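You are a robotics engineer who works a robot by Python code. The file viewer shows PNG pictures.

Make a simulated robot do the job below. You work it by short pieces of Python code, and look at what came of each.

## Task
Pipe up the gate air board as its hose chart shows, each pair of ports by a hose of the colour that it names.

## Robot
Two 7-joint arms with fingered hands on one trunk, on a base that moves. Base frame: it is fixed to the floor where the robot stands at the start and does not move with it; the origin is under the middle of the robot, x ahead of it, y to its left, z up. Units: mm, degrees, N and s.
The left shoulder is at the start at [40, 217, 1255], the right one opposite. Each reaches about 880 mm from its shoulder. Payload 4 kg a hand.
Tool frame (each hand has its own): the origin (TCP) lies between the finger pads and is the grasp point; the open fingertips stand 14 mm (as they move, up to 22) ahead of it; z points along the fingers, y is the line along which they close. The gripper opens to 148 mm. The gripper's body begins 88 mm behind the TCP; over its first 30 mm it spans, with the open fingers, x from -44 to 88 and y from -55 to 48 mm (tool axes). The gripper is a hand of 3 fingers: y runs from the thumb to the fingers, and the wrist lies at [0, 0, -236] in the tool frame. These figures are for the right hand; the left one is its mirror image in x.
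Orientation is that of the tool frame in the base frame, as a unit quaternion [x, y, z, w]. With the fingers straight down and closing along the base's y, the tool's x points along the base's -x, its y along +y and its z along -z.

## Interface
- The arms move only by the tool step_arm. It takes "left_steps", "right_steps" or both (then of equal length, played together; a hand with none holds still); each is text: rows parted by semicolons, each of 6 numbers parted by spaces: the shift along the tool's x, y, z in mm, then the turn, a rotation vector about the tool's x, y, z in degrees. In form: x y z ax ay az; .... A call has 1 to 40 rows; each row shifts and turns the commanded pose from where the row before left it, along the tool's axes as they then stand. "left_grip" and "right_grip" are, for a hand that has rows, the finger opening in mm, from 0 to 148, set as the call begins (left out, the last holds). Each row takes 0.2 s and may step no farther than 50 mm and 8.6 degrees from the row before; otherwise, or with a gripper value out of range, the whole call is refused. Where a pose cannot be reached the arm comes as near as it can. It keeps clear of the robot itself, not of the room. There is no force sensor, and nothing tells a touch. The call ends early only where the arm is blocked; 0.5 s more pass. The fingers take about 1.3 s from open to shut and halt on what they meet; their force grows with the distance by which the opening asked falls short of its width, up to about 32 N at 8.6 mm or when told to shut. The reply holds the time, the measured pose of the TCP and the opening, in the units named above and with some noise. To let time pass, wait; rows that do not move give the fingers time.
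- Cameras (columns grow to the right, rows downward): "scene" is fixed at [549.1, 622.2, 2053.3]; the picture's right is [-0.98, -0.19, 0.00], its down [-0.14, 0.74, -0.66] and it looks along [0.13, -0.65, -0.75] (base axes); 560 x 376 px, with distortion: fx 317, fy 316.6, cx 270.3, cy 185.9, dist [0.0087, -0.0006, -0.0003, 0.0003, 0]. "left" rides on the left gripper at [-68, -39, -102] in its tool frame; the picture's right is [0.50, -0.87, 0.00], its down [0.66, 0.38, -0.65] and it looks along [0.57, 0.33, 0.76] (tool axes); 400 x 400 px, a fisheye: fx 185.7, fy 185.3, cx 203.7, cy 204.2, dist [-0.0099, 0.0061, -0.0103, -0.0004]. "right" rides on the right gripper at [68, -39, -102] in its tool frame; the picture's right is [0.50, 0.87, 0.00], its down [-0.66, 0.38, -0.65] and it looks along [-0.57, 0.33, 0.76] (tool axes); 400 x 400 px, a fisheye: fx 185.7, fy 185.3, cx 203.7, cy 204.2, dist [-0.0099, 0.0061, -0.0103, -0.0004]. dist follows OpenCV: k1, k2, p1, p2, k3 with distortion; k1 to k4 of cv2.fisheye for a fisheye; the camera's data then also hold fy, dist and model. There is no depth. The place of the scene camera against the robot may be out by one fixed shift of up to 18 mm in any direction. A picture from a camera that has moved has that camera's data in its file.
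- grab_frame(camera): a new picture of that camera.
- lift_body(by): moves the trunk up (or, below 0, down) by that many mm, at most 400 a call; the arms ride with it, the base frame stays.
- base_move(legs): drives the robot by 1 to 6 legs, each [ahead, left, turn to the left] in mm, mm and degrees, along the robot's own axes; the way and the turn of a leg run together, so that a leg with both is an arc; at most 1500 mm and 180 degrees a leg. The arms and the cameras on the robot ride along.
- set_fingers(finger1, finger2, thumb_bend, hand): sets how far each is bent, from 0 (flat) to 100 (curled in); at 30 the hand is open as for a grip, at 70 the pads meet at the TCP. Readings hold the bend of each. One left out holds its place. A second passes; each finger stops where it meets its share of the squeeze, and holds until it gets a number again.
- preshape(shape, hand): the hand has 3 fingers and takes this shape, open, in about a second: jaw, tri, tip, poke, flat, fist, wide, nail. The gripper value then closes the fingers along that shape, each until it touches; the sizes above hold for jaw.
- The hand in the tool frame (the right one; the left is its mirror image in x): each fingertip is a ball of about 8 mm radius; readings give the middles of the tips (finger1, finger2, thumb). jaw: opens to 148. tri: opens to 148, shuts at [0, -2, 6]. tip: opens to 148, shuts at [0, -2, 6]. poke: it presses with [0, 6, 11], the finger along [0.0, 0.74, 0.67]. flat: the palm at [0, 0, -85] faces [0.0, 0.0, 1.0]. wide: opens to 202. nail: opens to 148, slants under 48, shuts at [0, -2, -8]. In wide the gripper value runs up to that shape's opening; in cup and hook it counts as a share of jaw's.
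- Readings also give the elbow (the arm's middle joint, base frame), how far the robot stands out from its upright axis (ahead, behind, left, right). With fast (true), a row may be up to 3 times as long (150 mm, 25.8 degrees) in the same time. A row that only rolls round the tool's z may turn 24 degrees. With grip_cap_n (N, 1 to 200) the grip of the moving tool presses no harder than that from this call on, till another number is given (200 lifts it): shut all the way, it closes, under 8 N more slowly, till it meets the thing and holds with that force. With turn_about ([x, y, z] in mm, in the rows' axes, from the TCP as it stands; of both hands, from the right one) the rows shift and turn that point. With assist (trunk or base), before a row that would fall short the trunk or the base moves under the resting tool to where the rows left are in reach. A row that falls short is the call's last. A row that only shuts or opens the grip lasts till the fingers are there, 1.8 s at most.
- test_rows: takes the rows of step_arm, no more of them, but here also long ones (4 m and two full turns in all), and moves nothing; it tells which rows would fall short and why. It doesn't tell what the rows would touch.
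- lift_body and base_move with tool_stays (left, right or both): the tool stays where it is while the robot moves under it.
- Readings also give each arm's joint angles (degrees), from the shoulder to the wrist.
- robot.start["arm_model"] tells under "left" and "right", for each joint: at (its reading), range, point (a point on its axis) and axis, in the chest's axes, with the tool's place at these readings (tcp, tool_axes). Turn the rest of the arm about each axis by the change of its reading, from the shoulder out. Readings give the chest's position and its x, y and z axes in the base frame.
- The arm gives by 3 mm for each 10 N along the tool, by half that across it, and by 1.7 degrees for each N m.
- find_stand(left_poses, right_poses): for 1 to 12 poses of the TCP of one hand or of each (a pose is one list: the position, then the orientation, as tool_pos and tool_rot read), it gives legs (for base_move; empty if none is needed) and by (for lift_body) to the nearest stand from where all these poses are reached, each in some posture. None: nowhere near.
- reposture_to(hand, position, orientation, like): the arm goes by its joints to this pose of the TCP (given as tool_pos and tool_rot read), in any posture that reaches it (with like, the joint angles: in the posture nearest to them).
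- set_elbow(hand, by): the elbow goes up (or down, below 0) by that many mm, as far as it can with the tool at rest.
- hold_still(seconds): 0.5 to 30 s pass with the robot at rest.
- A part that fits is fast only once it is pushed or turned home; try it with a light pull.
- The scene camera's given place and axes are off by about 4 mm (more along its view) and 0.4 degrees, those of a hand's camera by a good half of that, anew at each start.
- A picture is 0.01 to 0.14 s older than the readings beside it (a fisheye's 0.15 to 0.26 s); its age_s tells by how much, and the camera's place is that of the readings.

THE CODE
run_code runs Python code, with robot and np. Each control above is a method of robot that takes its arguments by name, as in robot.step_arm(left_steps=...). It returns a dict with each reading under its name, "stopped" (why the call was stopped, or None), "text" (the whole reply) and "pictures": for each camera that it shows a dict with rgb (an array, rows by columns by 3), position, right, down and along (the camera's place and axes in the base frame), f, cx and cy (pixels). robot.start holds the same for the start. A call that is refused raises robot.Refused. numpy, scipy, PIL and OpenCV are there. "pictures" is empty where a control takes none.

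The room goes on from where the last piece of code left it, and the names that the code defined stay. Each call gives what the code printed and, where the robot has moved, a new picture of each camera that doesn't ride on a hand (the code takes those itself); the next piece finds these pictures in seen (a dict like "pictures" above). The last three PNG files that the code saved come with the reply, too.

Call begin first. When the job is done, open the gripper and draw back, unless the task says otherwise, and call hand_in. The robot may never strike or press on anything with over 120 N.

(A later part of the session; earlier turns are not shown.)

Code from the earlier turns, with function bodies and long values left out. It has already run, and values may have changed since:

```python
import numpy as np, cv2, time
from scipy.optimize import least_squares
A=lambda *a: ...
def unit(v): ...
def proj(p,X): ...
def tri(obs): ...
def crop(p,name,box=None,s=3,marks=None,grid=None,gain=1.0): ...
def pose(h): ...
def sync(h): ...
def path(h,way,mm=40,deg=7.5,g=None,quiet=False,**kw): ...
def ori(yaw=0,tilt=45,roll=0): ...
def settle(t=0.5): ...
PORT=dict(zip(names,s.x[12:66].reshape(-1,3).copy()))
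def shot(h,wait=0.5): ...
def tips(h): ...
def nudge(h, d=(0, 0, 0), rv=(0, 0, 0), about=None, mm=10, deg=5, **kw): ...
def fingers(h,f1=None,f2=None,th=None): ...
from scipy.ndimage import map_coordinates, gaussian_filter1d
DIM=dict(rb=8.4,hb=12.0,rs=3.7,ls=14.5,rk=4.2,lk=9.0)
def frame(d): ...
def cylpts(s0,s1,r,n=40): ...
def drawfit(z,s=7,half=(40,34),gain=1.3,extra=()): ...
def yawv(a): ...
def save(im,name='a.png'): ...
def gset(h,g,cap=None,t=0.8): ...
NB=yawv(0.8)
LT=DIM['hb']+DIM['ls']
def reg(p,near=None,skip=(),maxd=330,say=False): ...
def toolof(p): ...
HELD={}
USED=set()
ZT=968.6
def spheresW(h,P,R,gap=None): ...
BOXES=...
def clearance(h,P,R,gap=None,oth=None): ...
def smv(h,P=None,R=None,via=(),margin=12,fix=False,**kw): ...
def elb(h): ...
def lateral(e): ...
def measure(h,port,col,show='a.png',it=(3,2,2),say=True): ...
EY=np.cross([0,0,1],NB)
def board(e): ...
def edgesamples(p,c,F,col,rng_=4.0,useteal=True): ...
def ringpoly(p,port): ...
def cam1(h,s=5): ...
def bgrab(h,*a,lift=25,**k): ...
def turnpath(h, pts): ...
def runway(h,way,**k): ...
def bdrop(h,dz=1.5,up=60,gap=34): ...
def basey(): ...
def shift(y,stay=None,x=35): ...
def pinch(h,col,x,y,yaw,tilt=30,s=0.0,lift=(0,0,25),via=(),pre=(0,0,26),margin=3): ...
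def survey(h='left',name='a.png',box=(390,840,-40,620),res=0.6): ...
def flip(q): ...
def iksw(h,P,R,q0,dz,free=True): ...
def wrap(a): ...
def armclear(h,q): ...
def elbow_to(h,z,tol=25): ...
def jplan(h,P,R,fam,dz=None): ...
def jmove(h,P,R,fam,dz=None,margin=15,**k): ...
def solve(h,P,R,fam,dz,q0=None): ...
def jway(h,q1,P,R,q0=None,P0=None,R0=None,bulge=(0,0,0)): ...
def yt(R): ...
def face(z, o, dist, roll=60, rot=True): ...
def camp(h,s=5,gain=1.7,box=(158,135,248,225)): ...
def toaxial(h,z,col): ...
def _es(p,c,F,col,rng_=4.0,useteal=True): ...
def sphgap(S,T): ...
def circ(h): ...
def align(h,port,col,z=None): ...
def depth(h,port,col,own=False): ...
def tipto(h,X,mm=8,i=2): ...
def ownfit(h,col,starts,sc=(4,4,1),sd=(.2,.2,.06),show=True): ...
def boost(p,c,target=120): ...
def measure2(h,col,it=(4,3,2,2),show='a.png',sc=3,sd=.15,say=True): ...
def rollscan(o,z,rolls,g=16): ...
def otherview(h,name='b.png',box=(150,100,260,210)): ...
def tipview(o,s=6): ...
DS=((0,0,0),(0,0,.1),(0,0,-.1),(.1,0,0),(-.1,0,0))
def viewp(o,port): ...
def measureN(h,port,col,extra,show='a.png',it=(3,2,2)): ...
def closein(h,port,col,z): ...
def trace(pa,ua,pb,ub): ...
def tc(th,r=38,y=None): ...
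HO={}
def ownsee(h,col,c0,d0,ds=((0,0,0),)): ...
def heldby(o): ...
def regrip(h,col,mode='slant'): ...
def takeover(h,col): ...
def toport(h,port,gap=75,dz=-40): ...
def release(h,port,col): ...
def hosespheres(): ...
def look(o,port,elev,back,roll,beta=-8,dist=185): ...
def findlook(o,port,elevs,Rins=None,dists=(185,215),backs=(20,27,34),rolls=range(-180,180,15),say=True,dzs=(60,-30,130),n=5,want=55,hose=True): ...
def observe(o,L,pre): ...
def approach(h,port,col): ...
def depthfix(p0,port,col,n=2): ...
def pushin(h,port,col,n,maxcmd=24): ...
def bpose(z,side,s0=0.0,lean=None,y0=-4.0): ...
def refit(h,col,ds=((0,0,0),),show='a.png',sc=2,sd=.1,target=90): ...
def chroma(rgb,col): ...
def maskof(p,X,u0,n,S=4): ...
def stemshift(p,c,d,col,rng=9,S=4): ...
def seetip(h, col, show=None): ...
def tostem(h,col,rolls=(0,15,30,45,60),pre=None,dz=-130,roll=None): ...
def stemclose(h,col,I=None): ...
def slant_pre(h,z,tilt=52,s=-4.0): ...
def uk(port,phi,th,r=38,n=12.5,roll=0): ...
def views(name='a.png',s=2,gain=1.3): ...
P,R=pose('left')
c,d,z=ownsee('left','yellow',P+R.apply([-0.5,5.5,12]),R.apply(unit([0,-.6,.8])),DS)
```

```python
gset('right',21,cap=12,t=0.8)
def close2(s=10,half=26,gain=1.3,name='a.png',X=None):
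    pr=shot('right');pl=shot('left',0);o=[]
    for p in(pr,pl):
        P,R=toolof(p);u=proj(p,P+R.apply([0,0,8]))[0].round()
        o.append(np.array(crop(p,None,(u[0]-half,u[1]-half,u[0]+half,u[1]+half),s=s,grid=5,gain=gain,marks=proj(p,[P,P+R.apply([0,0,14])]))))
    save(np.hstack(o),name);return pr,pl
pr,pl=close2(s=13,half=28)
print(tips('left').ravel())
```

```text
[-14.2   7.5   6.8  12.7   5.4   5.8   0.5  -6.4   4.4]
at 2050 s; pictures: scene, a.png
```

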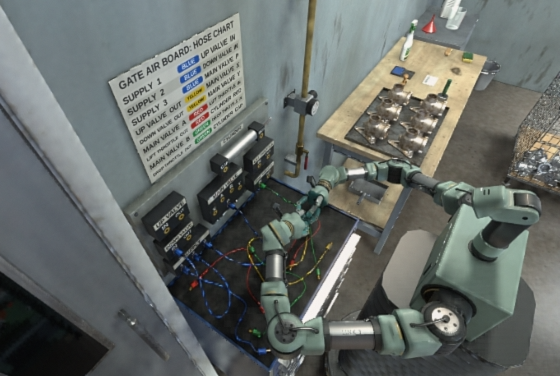

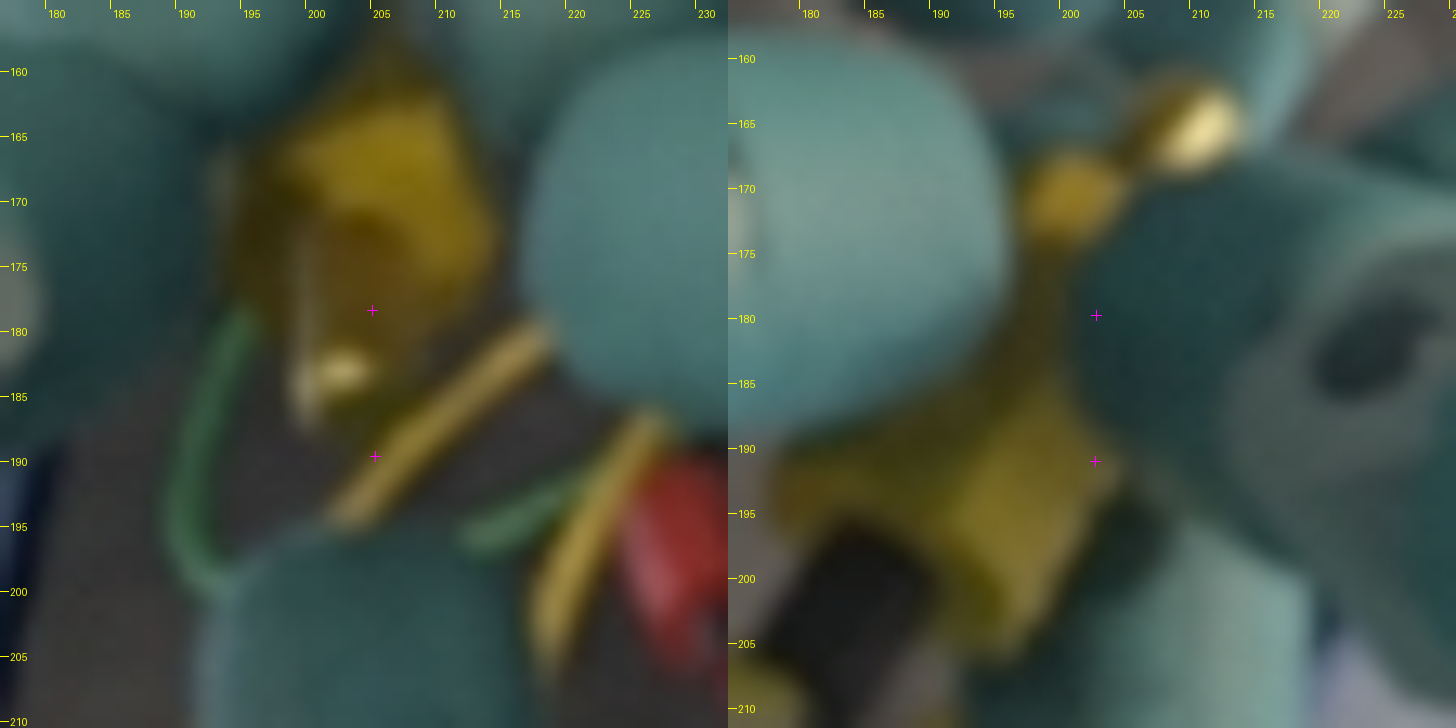

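```python
src='''
def stemshift(p,c,d,col,rng=9,S=4):
    F=frame(d);n=48;u0=(proj(p,c+d*(LT-8))[0]-n/2).round();N=n+2*rng;u0=np.clip(u0,rng,400-n-rng)
    x0,y0=(u0-rng).astype(int);rgb=cv2.resize(p['rgb'][y0:y0+N,x0:x0+N],None,fx=S,fy=S,interpolation=cv2.INTER_LINEAR)
    st=maskof(p,c+cylpts(DIM['hb'],LT,DIM['rs'])@F.T,u0,n);bd=maskof(p,c+cylpts(DIM['hb']-5,DIM['hb'],DIM['rb'])@F.T,u0,n);al=maskof(p,c+cylpts(-DIM['hb'],DIM['hb'],DIM['rb'])@F.T,u0,n)
    dil=lambda m:cv2.dilate(m,cv2.getStructuringElement(cv2.MORPH_ELLIPSE,(2*3*S+1,)*2))
    def term(K,m,out):
        T=m/m.sum()-out/max(out.sum(),1);return cv2.matchTemplate(np.clip(K,0,0.6).astype(np.float32),T.astype(np.float32),cv2.TM_CCORR)
    if (p['position']-c)@d<DIM['hb']: st=st&(1-al)
    if col=='yellow':
        K=chroma(rgb,col);ko=cv2.getStructuringElement(cv2.MORPH_ELLIPSE,(6*S+1,)*2)
        if (p['position']-c)@d>DIM['hb']: K=cv2.morphologyEx(K,cv2.MORPH_OPEN,ko)
        m=st|bd;sc=0.6*term(K,m,dil(m)&(1-m)&(1-al))+0.6*term(K,st,dil(st)&(1-st)&(1-al))
    else:
        m=bd&(1-st);sc=term(chroma(rgb,'brass'),st,dil(st)&(1-st))+0.25*term(chroma(rgb,col),m,dil(bd)&(1-al)|st)
    g=np.arange(sc.shape[0])/S-rng;pen=0.0022*(g[:,None]**2+g[None]**2)
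    i,j=np.unravel_index((sc-pen).argmax(),sc.shape);return A(j,i)/S-rng,float(sc[i,j])
'''
open('lib14.py','a').write(src);exec(src)
X,er=tri([(pr,(203.5,185)),(pl,(210.5,164.5))]);P,R=toolof(pr);print(R.inv().apply(X-P),er)
P,R=pose('left');c,d,z=ownsee('left','yellow',P+R.apply(HELD['c']),R.apply(HELD['d']))
z=seetip('left','yellow',show='a.png')
```

```text
[ 0.28 -1.58  4.02] [0.0, 0.0]
own view: plug at [ 1.5   7.63 12.06] [-0.05 -0.6   0.8 ] moved [ 0.77  0.42 -0.72] size says 1.4 farther [(23, 23)] rms 0.38
tip in other [-1.14  0.98  1.01] shifts [-0.5 -1. ] [2.5  3.25] scores 0.33 0.50 off [1.35 1.61]
at 2051 s; pictures: scene, a.png
```

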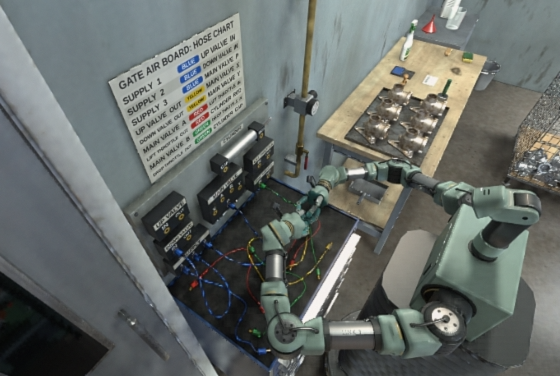

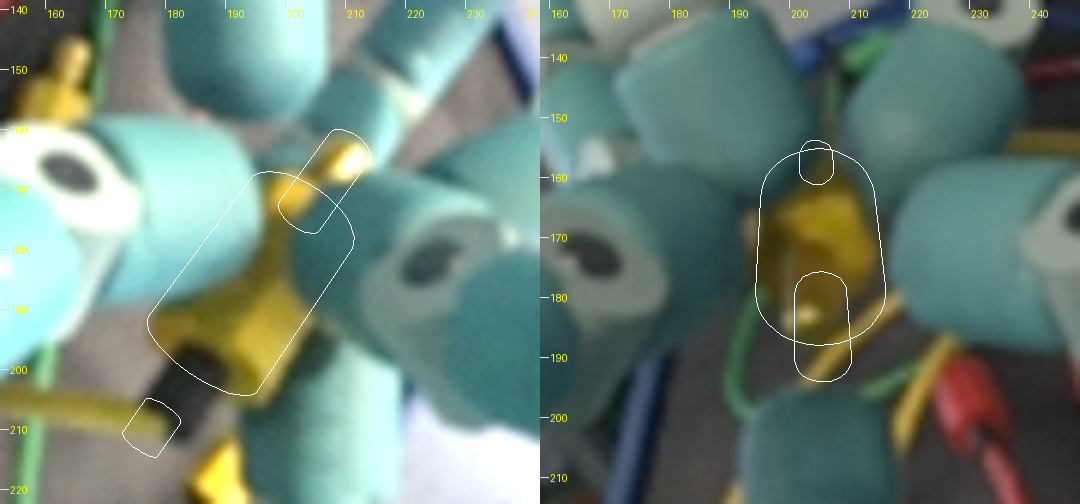

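```python
P,R=pose('right');nudge('right',R.apply([0.3,-1.4,3.7]),mm=3)
pr,pl=close2(s=9,half=28,name='b.png')
HO['e']=A(0,0,0.)
gset('right',0,cap=6,t=1.0);gset('right',0,cap=16,t=0.6)
print(tips('right').ravel(),np.hypot(*(tips('right')[:,:2]-circ('right')).T).mean())
pr,pl=close2(s=9,half=28,gain=1.6)
```

```text
[  9.1   3.8   7.3  -4.9   2.7   5.   -0.3 -11.    6.3] 9.037455284268123
at 2056 s; pictures: scene, b.png, a.png
```

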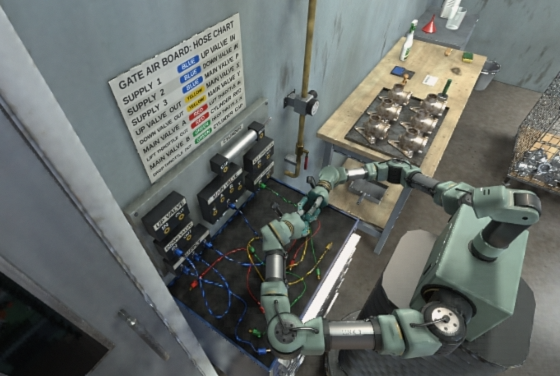

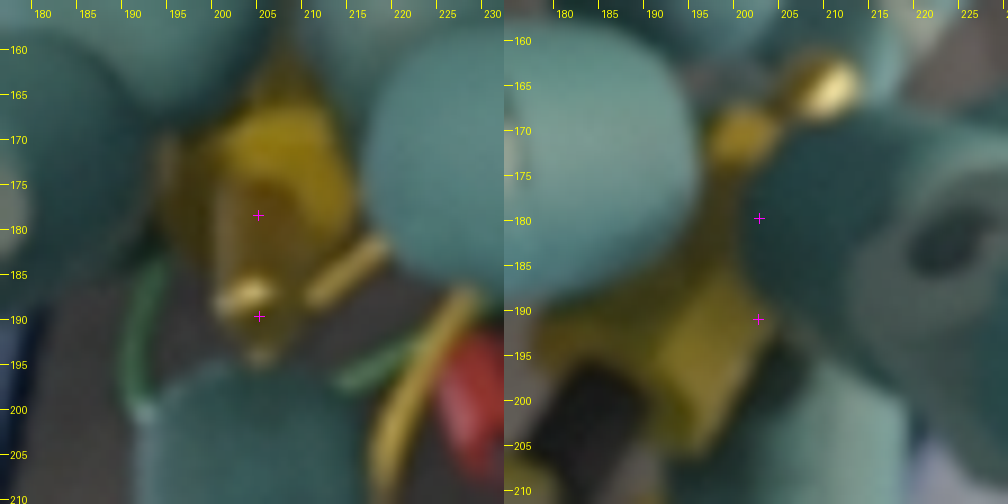

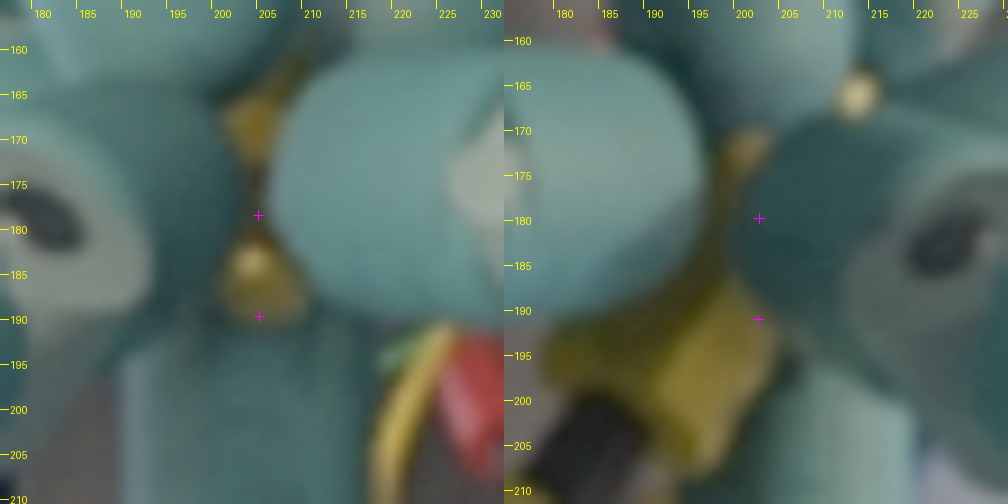

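```python
z=regrip('left','yellow','slant')
p=shot('left');crop(p,'b.png',(110,100,290,280),s=4,gain=1.3)
```

```text
own view: plug at [-0.06  7.48  9.26] [-0.08 -0.6   0.79] moved [ 0.72  0.2  -0.56] size says 1.0 farther [(70, 11)] rms 0.35
left at [ 560.1  188.3 1105. ] err [ 0.46 -1.33  0.3 ] [-0.02 -0.1   0.31] gap 22.8 q [ 64.  44. -62.  99. -75.  57. -66.]
left at [ 557.24  193.17 1096.6 ] err [-1.5  -0.19 -1.28] [-0.1   0.1   0.28] gap 32.3 q [ 45.  41. -47.  96. -59.  52. -86.]
own view: plug at [-0.49 -0.24 15.45] [0.13 0.05 0.99] moved [-0.66  0.53 -0.82] size says 1.6 farther [(39, 0)] rms 0.47
own view: plug at [ 0.85 -0.33 10.38] [0.06 0.01 1.  ] moved [ 1.15 -0.8   0.44] size says 0.3 farther [(47, 0)] rms 0.43
own view: plug at [ 0.18  0.05 10.16] [0.05 0.01 1.  ] moved [-0.95  0.08  1.11] size says -0.1 farther [(45, 0)] rms 0.43
at 2068 s; pictures: scene, a.png, b.png
```

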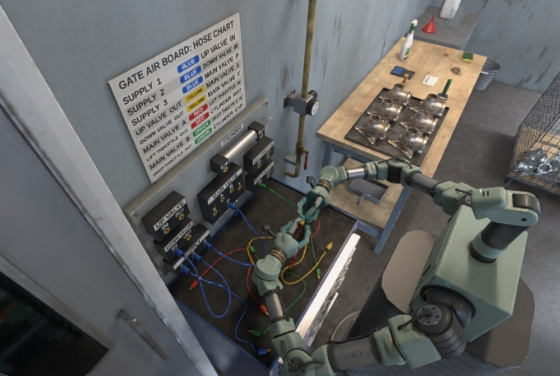

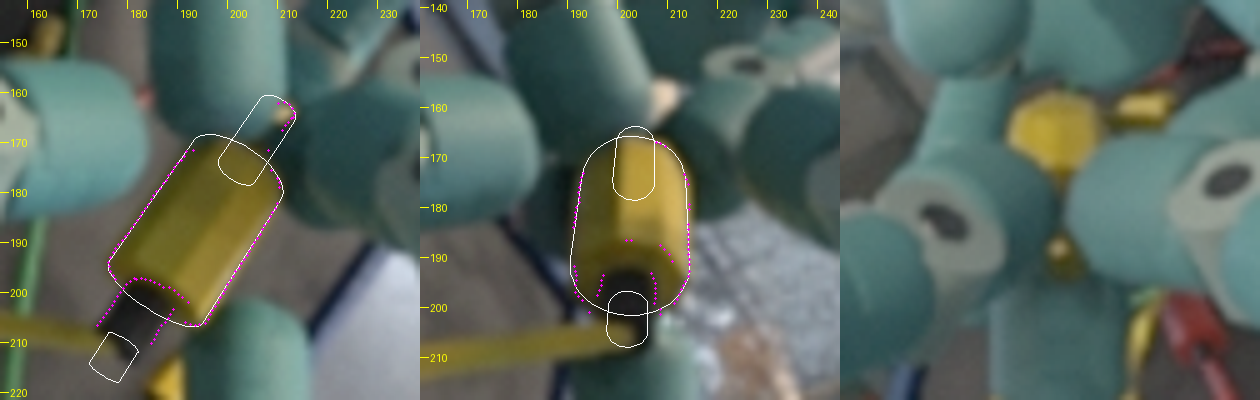

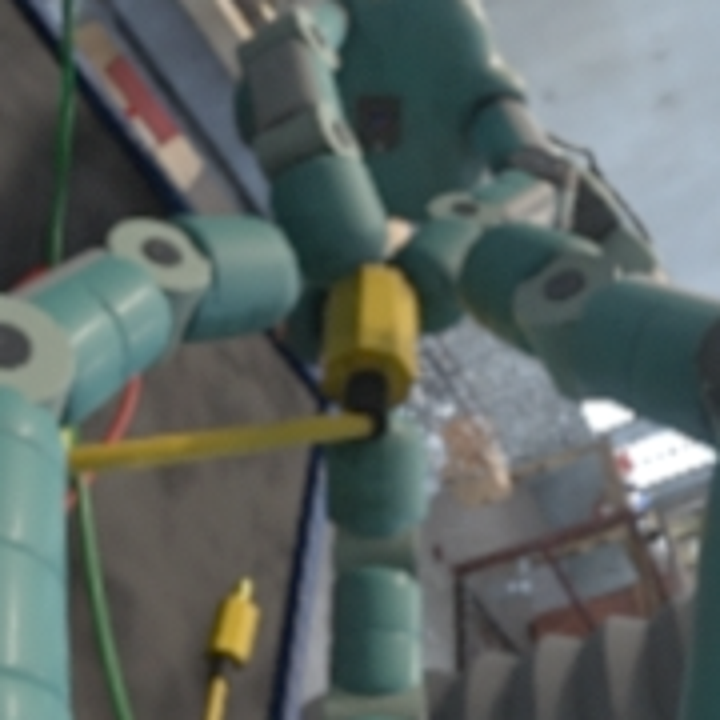

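```python
save(takeover('left','yellow'))
P,R=pose('right');smv('right',P+A(-35,-70,80),R)
toport('left','Y')
Ls=findlook('right','Y',(45,60,75))
p=shot('left');crop(p,'b.png',s=2,gain=1.3)
```

```text
closed [-10.9   6.3   6.1  12.7   7.2   5.8   0.2 -11.1   4.8] radius 12.8 [1.09 1.71]
right at [ 530.16   37.35 1172.7 ] err [-0.38 -0.55 -2.7 ] [-0.31  0.03  0.18] gap 29.9 q [  67.   51.  -68.   91.  -36.   69. -134.]
q [  80.   46. -101.   92.   -2.   47. -128.] -> [  83.   30.  -89.  119.   31. -109.  -55.] box [ 567.  192. 1105.] [ 679.  243. 1205.] hand clr {} arm clr {}
left at [ 679.3   239.42 1204.3 ] err [ 0.75 -3.11 -0.9 ] [0.18 0.02 0.01] gap 10.3 q [  68.   27.  -70.  119.   24. -107.  -73.]
elbow [ 394.24  502.63 1139.  ]
(60, 20, 60, 3, 215) clr 40 hose 127 dz 60 [  98.   16.  -68.   66. -118.   92.  -92.] m 39 [ 697.  144. 1252.] [ 55.  39. -60.]
(60, 20, 75, 3, 215) clr 35 hose 123 dz 60 [  98.   15.  -65.   59. -118.   94. -114.] m 38 [ 713.  134. 1253.] [ 56.  38. -74.]
(60, 20, 60, -8, 185) clr 30 hose 110 dz 60 [  97.   10.  -64.   56. -130.  109. -103.] m 33 [ 692.  138. 1229.] [ 55.  28. -60.]
(45, 20, 60, -8, 185) clr 31 hose 73 dz 60 [  99.   20.  -84.   62.  -93.   77. -105.] m 43 [ 709.  126. 1200.] [ 64.  40. -60.]
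(45, 20, 45, 3, 215) clr 38 hose 102 dz 60 [100.  27. -86.  75. -86.  60. -79.] m 50 [ 693.  137. 1225.] [ 63.  51. -46.]
at 2084 s; pictures: scene, a.png, b.png
```

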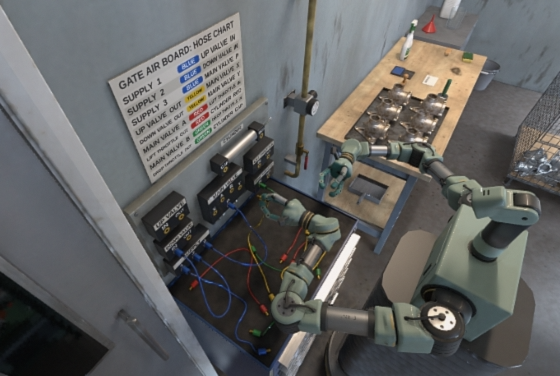

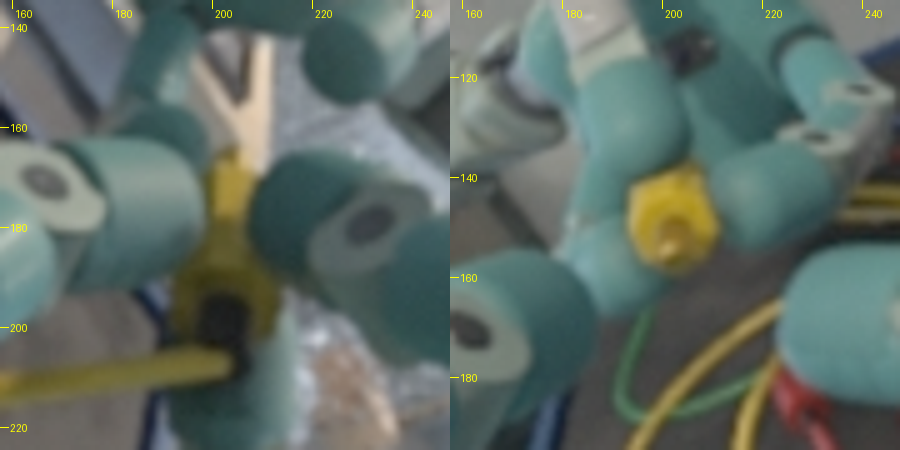

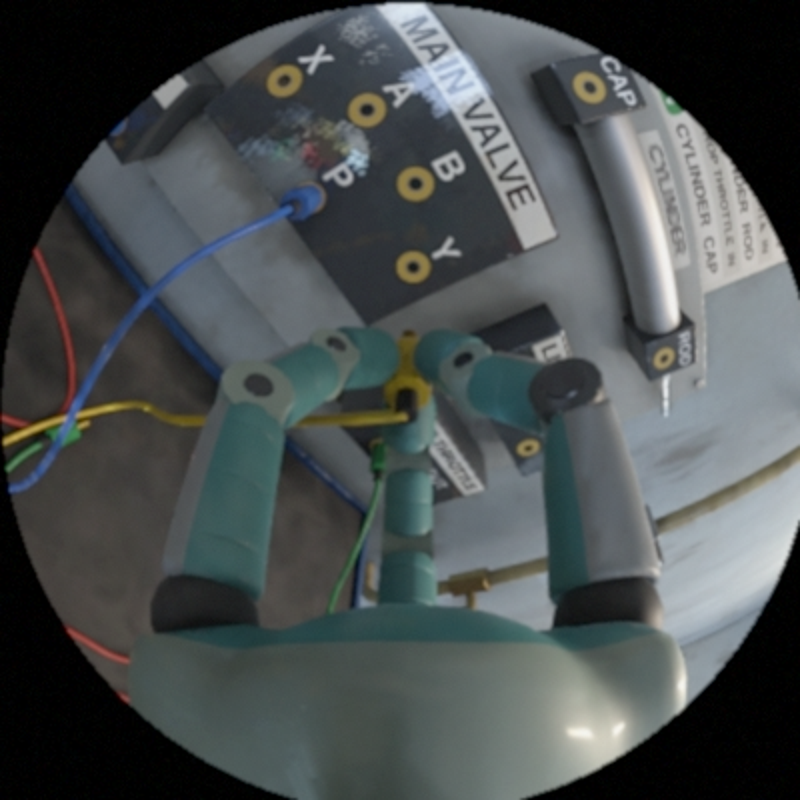

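```python
gset('right',19,t=0.5)
observe('right',Ls[0],A(610,90,1270))
z=approach('left','Y','yellow')
n=closein('left','Y','yellow',z)
```

```text
q [  67.   51.  -68.   92.  -36.   69. -134.] -> [  98.   31.  -65.   92. -116.   96.  -81.] box [ 538.   44. 1184.] [ 610.   90. 1270.] hand clr {} arm clr {}
right at [ 609.78   91.89 1273.3 ] err [-0.22  1.89  3.3 ] [ 0.11 -0.16  0.11] gap 18.6 q [119.  34. -97.  92. -88.  70. -75.]
elbow [ 351.21 -249.2  1407.8 ]
right at [ 696.8   142.65 1249.2 ] err [ 0.27 -1.02 -2.34] [ 0.11 -0.16  0.11] gap 18.7 q [112.  19. -97.  67. -86.  71. -87.]
left at [ 720.5   247.15 1204.1 ] err [-0.05  4.03 -1.1 ] [-0.04 -0.31  0.06] gap 9.6 q [ 80.  29. -84. 110.  24. -99. -64.]
tip-port [-32.14   1.12  -1.11] d [1.   0.05 0.04] [(29, 10), (18, 24)] rms 0.49 ring 72 72 held tip [ 2.28 -0.39 35.13] [-0.03 -0.07  1.  ] px [204.75 167.89]
tip-port [-31.59  -0.28   0.31] d [ 1.    0.02 -0.01] [(28, 10), (18, 23)] rms 0.47 ring 72 72 held tip [ 2.32 -0.21 35.13] [-0.03 -0.06  1.  ] px [204.58 168.02]
near [-12.16  -0.85  -0.49] own [-10.94  -1.67  -1.07] ringn 55 72 [(14, 21)] miss [0.2, 0.1] tcp [-46.3    1.12   1.2 ]
near [-8.23 -0.05  0.88] own [-6.74 -1.06  0.17] ringn 44 58 [(15, 18)] miss [0.3, 0.2] tcp [-41.09   3.17   1.3 ]
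near [-9.38 -0.58  0.56] own [-7.64 -1.53 -0.05] ringn 48 60 [(15, 21)] miss [0.0, 0.0] tcp [-42.82   2.89   1.7 ]
near [-9.17  0.01  0.93] own [-7.25 -1.04  0.24] ringn 46 59 [(15, 21)] miss [0.0, 0.0] tcp [-42.64   3.51   2.1 ]
near [-9.42 -0.03  0.18] own [-7.97 -1.   -0.5 ] ringn 46 62 [(14, 21)] miss [0.2, 0.2] tcp [-43.4    2.22   1.8 ]
near [-9.37 -0.02  0.2 ] own [-7.89 -0.95 -0.44] ringn 47 62 [(16, 21)] miss [0.1, 0.1] tcp [-43.31   2.25   1.8 ]
near [-1.2   0.03 -0.17] own [-0.2  -0.73 -0.73] ringn 29 55 [(16, 4)] miss [0.3, 0.2] tcp [-34.78   3.08   0.7 ]
near [-3.11  0.31 -1.1 ] own [-2.57 -0.26 -1.55] ringn 36 55 [(16, 8)] miss [0.4, 0.3] tcp [-38.54   4.34   0.4 ]
near [-3.2  -0.66  0.44] own [-2.61 -1.33 -0.1 ] ringn 37 55 [(16, 6)] miss [0.5, 0.3] tcp [-37.79   2.27   2.7 ]
near [-2.21 -0.54 -0.84] own [-1.6  -1.07 -1.25] ringn 36 55 [(16, 6)] miss [0.3, 0.2] tcp [-37.74   2.4    0.6 ]
near [-2.04 -0.06 -0.36] own [-1.45 -0.61 -0.8 ] ringn 35 55 [(17, 6)] miss [0.3, 0.2] tcp [-37.49   2.83   1.1 ]
at 2110 s; pictures: scene, c.png, a.png
```

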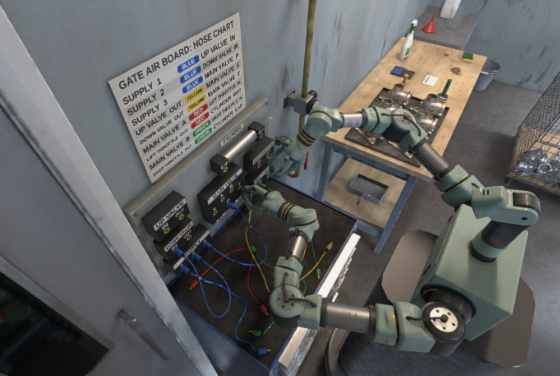

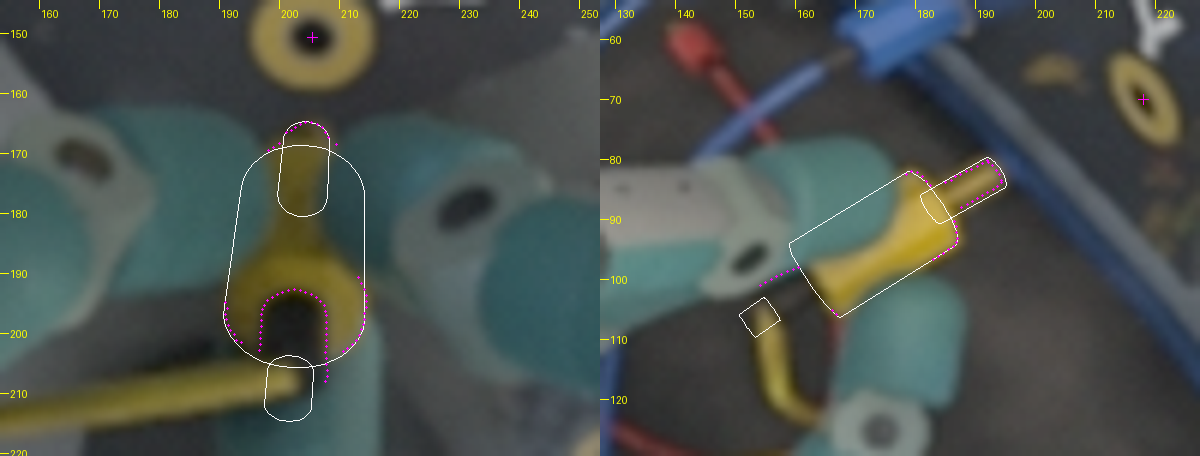

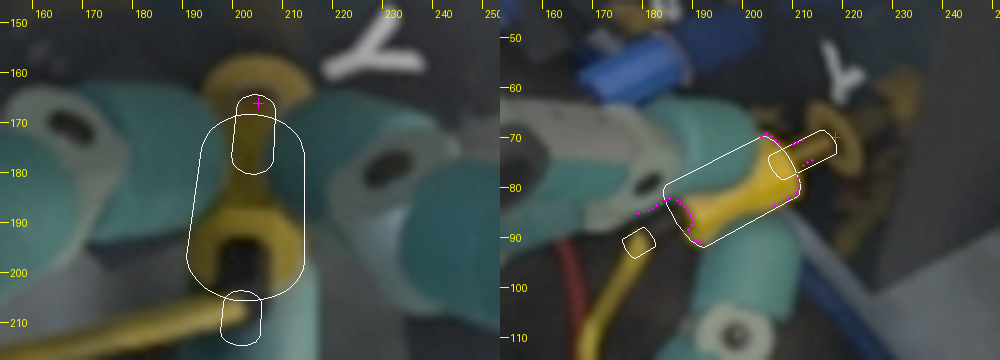

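```python
nudge('left',-NB*20,mm=6)
z=measure('left','Y','yellow',show='c.png')
n=closein('left','Y','yellow',z)
print(tips('left').ravel())
```

```text
tip-port [-21.53   0.25   0.04] d [ 1.   -0.   -0.01] [(30, 3), (17, 23)] rms 0.47 ring 70 72 held tip [ 2.21 -0.12 34.93] [-0.02 -0.06  1.  ] px [204.43 168.08]
near [-10.41  -0.55   0.14] own [-9.67 -1.1  -0.27] ringn 51 72 [(16, 21)] miss [0.2, 0.1] tcp [-45.34   1.41   2.4 ]
near [-9.45  0.52 -0.01] own [-8.34 -0.12 -0.44] ringn 45 64 [(16, 21)] miss [0.0, 0.0] tcp [-42.32   2.23   2.5 ]
near [-9.34  0.31  0.16] own [-8.16 -0.4  -0.32] ringn 45 62 [(15, 21)] miss [0.1, 0.1] tcp [-42.38   2.1    2.6 ]
near [-2.08  0.52  0.77] own [-1.66  0.13  0.46] ringn 33 55 [(18, 6)] miss [0.2, 0.2] tcp [-35.69   3.46   2.4 ]
near [-1.99 -0.11 -0.07] own [-1.67 -0.46 -0.35] ringn 31 56 [(18, 5)] miss [0.2, 0.2] tcp [-36.12   1.88   1.6 ]
[-10.4   7.1   6.4  11.8   7.1   5.5   0.2 -11.1   4.8]
at 2118 s; pictures: scene, c.png, a.png
```

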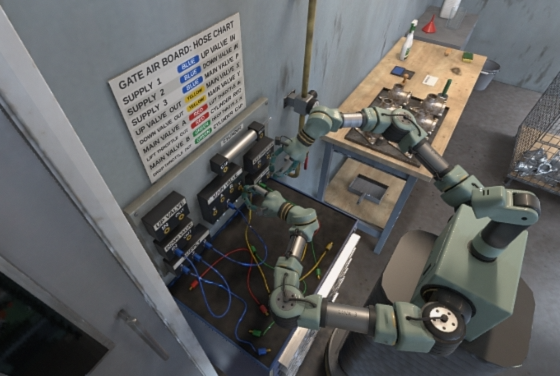

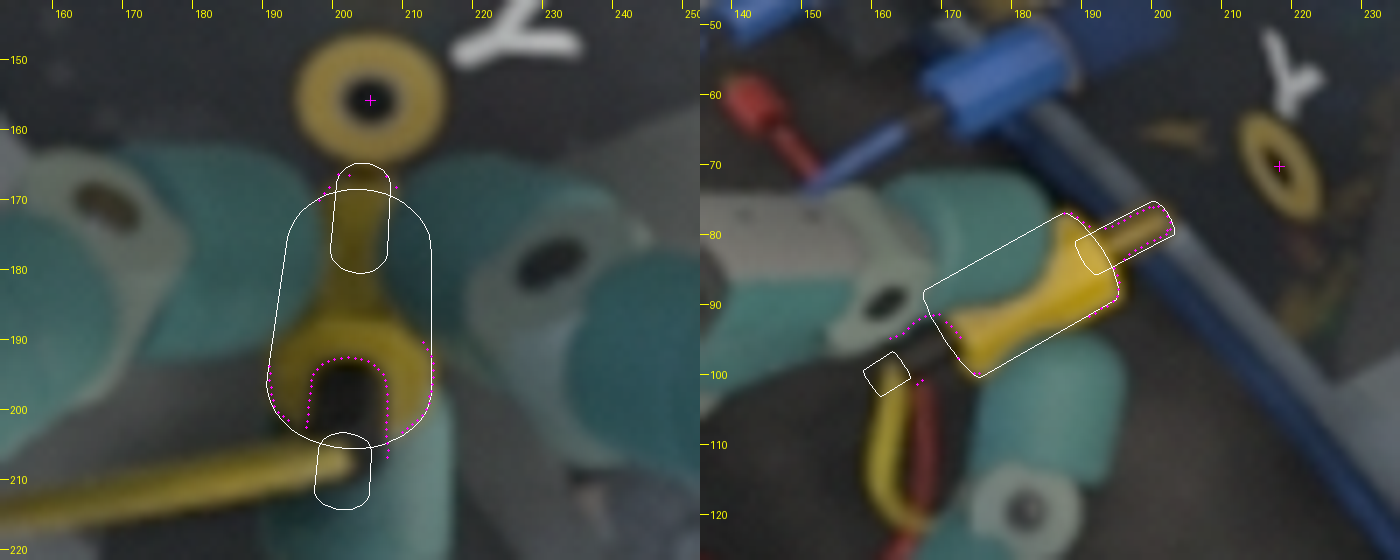

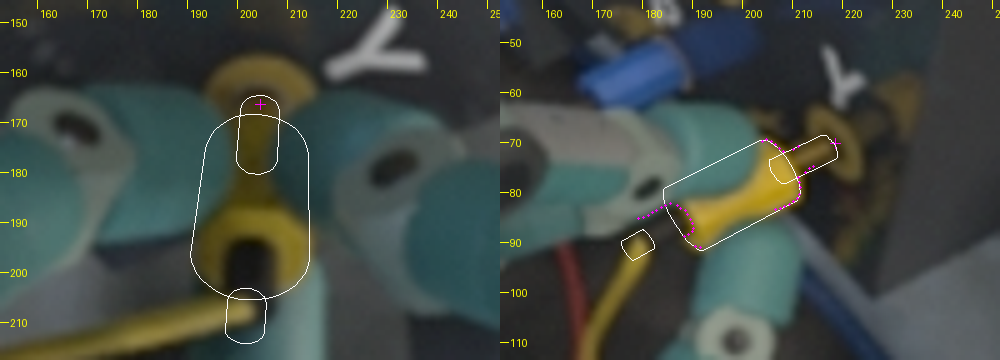

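```python
ok=pushin('left','Y','yellow',n)
```

```text
cmd 3.6 seen [ 2.53 -0.14 -0.19] own 2.7
  cmd 6.6 seen [ 4.21 -0.18 -0.01] own 4.5
  cmd 9.6 seen [ 6.87 -0.08 -0.02] own 8.3
  cmd 12.6 seen [13.45 -3.32 -2.12] own 9.4
  cmd 15.6 seen [11.03  0.5   1.25] own 10.7
  cmd 17.6 seen [15.35 -2.07 -1.37] own 14.3
  cmd 19.6 seen [17.16 -2.77 -1.73] own 15.0
  cmd 10.7 seen [16.03 -2.09 -1.7 ] own 14.0
  cmd 20.6 seen [15.4  -2.17 -1.28] own 14.8
HELD THE PULL
at 2137 s; pictures: scene, a.png
```

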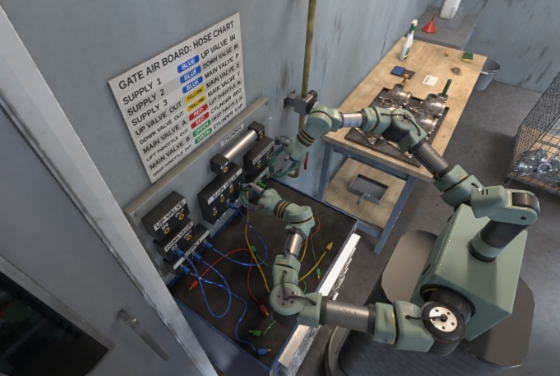

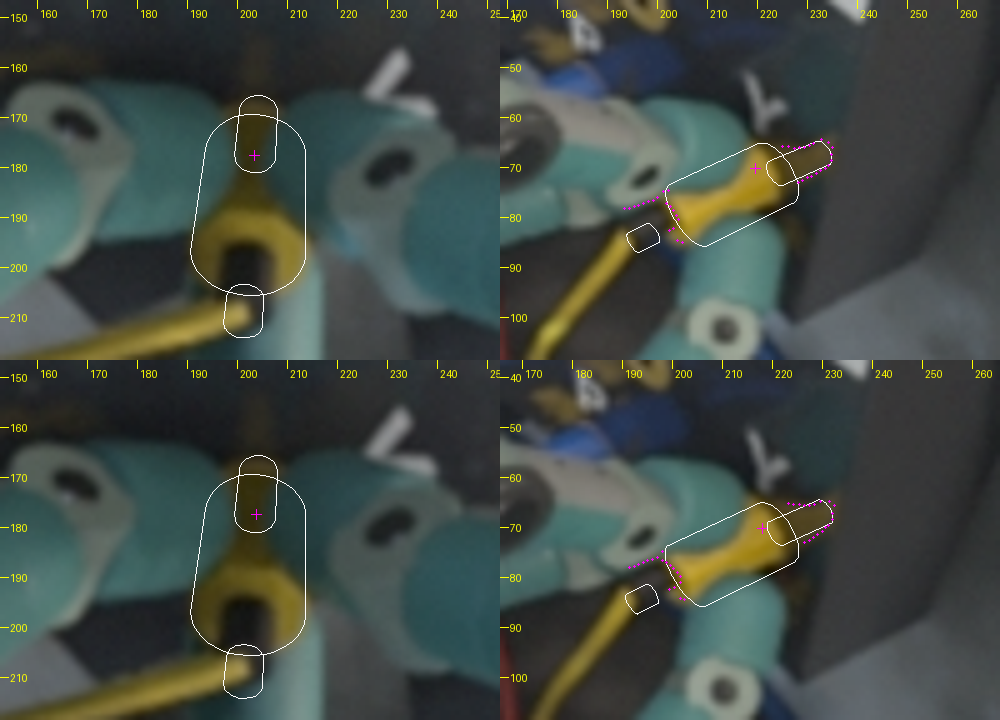

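```python
release('left','Y','yellow')
src='''
def depthview(o,port,col,name='a.png',ds=(13,),s=12,half=(26,22),gain=1.3):
    # fit by the rear edge, the flanks and the boot only
    p=reg(shot(o),skip=(port,));c=PORT[port]-NB*(DIM['hb']+1.5);F=frame(NB);p=boost(p,c,110);q=dict(p);q['freefront']=False
    for rg in(4,3,2,2):
        S=[a for a in edgesamples(q,c,F,col,rg,True) if a[3] in('body','boot') and a[0][0]<8]
        M,O,N=[A([a[k] for a in S]) for k in range(3)];c0=PORT[port]-NB*(DIM['hb']+1.5)
        r=least_squares(lambda x:np.r_[((proj(q,c+board(x)+M@F.T)-O)*N).sum(1)/0.5,(lateral(c-c0)+x)/A(4,.5,.5)],np.zeros(3),loss='soft_l1');c=c+board(r.x)
    z=dict(c=c,d=NB,F=F,S=[S],ps=[p],off=np.zeros((1,2)));e=lateral(c+NB*LT-PORT[port]);print(port,'depth',e,'n',len(S),'regs',len(p['regs']))
    im=drawfit(z,s,half=half,gain=gain,extra=[PORT[port]])
    if name: save(im,name)
    return e[0],im
'''
open('lib14.py','a').write(src);exec(src)
d1,i1=depthview('right','Y','yellow',None);d2,i2=depthview('right','P','blue',None);d3,i3=depthview('left','Y','yellow',None)
save(np.hstack([i1,i2]))
pr,pl=views('c.png')
```

```text
seated Y depth/lateral [13.15  0.87  0.68] [1.   0.04 0.01] [(58, 7), (56, 6)] rms 0.67 single view 13.4
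Y depth [13.38  0.31  0.09] n 51 regs 3
P depth [12.87  0.11  0.25] n 33 regs 3
Y depth [12.48 -0.09  0.33] n 44 regs 7
at 2146 s; pictures: scene, b.png, a.png, c.png
```

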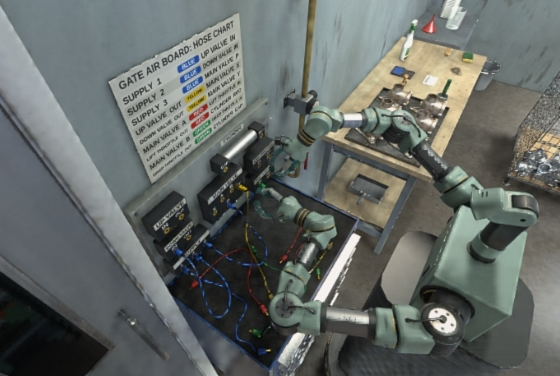

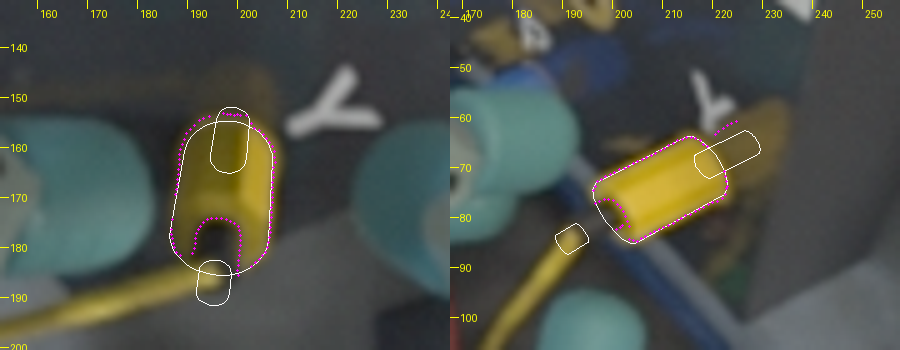

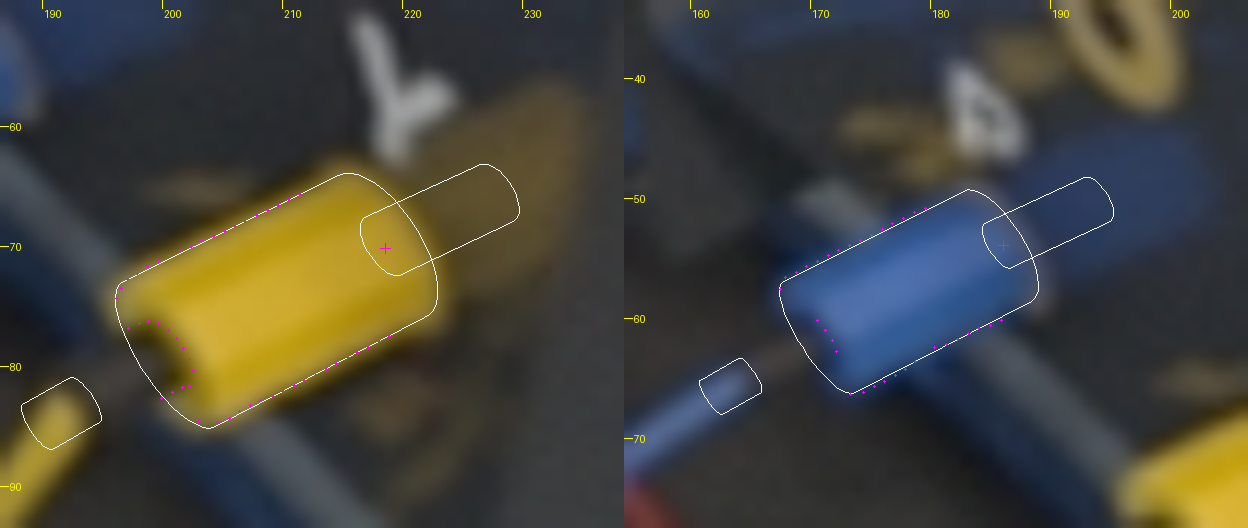

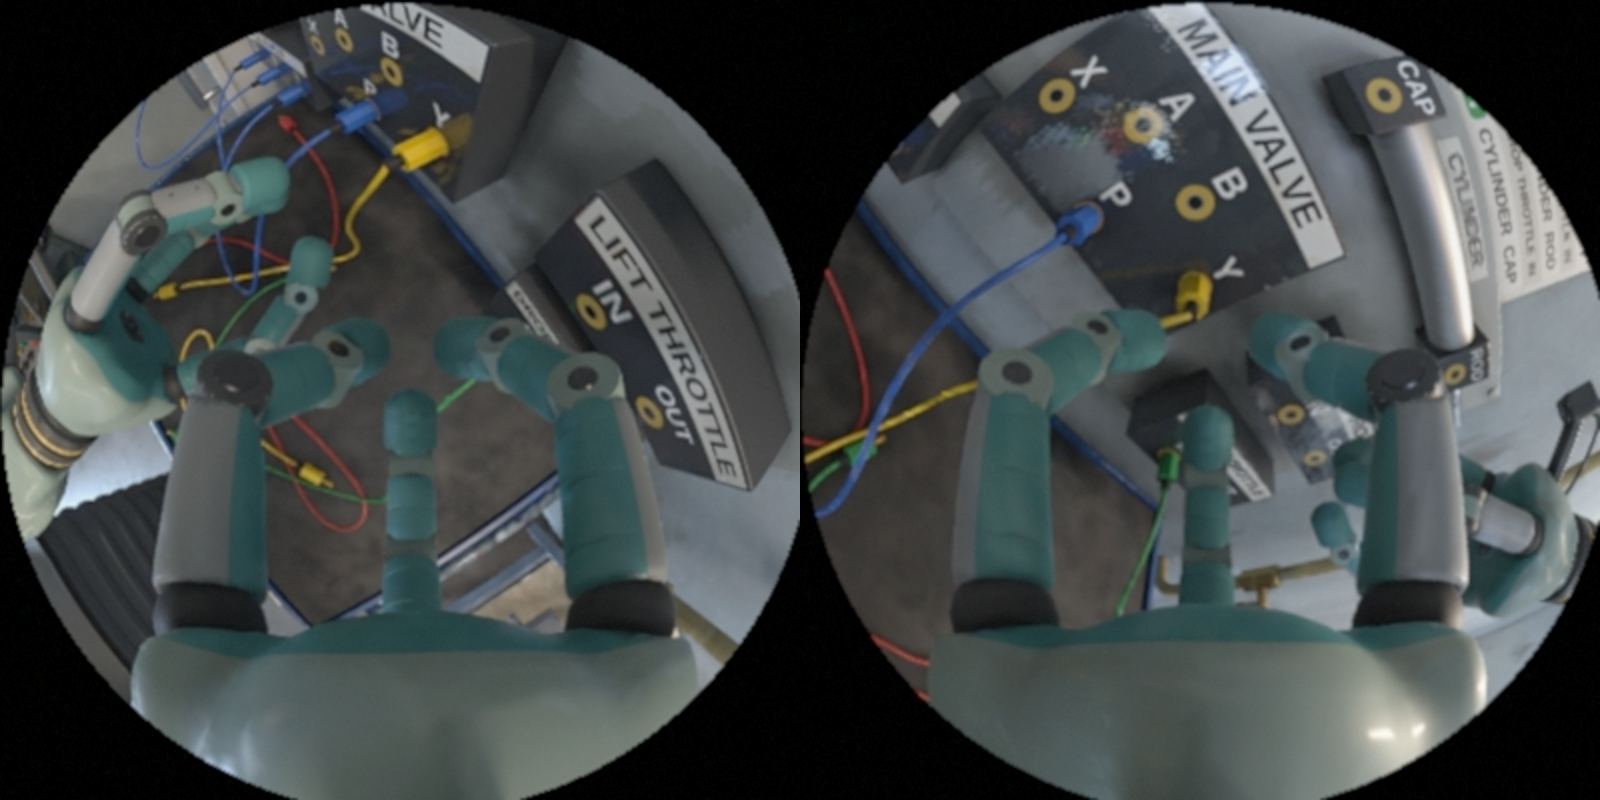

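```python
src='''
def hosedir(port,col,ps,rs=np.arange(6,46,2.0)):
    Ks=[cv2.GaussianBlur(chroma(p['rgb'],col),(0,0),0.8) for p in ps];best=None;B=PORT[port]-NB*34.5
    for th in range(-110,1,3):
        for phi in range(-120,121,4):
            u=EY*np.sin(np.radians(phi))-A(0,0,np.cos(np.radians(phi)));t=np.radians(th);X=B+np.outer(rs,-np.cos(t)*NB-np.sin(t)*u);s=0
            for p,K in zip(ps,Ks):
                uv=proj(p,X);s+=np.clip(map_coordinates(K,[uv[:,1],uv[:,0]],order=1),0,0.7).mean()
            if best is None or s>best[0]: best=(s,th,phi,X)
    print('hose leaves',port,'at',best[1],'deg, side',best[2],'score %.2f'%best[0]);return best
def unkink(h,port,col,th0,phi,top=15,roll=0,show=True):
    fingers(h,60,60,35)
    P,R=uk(port,phi,th0,n=13.5,roll=roll);print({k:round(v) for k,v in clearance(h,P,R).items() if v<25})
    smv(h,P,R,via=[(P+A(-50,0,5),R)],margin=4,mm=10)
    I=[np.array(crop(shot(h),None,(110,90,300,280),s=3,gain=1.3))]
    fingers(h,70,70)
    sync(h);path(h,[uk(port,phi*(0.3+0.7*min(t,0)/th0),t,roll=roll) for t in list(np.linspace(th0+6,top,10))],mm=5);settle(1.0)
    I.append(np.array(crop(shot(h),None,(110,90,300,280),s=3,gain=1.3)))
    path(h,[uk(port,phi*0.3,t,roll=roll) for t in(0,-10,-20,-30)],mm=6)
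    fingers(h,58,58);nudge(h,(-30,0,0),mm=8);nudge(h,(-20,0,30),mm=8)
    save(np.hstack(I),'b.png');views()
'''
open('lib14.py','a').write(src);exec(src)
fingers('left',52,52,50)
pr,pl=views(None if 0 else 'c.png')
b=hosedir('Y','yellow',[reg(pr),reg(pl)])
save(np.hstack([np.array(crop(p,None,(120,40,260,200),s=5,gain=1.3,marks=proj(p,b[3][::4]))) for p in(pr,pl)]))
USED.discard('Y');H=hosespheres();USED.add('Y')
P,R=uk('Y',b[2],b[1],n=13.5);print(P,sphgap(spheresW('left',P,R,30)[[0,1,2,3,4,5,6,7,8,9]],H))
```

```text
left bend [52.0, 52.0, 51.0] tips [[-34.2, 21.1, 6.4], [36.1, 21.6, 5.7], [0.1, -43.8, 6.2]]
hose leaves Y at -77 deg, side 20 score 1.16
[ 752.1   257.26 1171.76] -6.130766215886926
at 2147 s; pictures: scene, c.png, a.png
```

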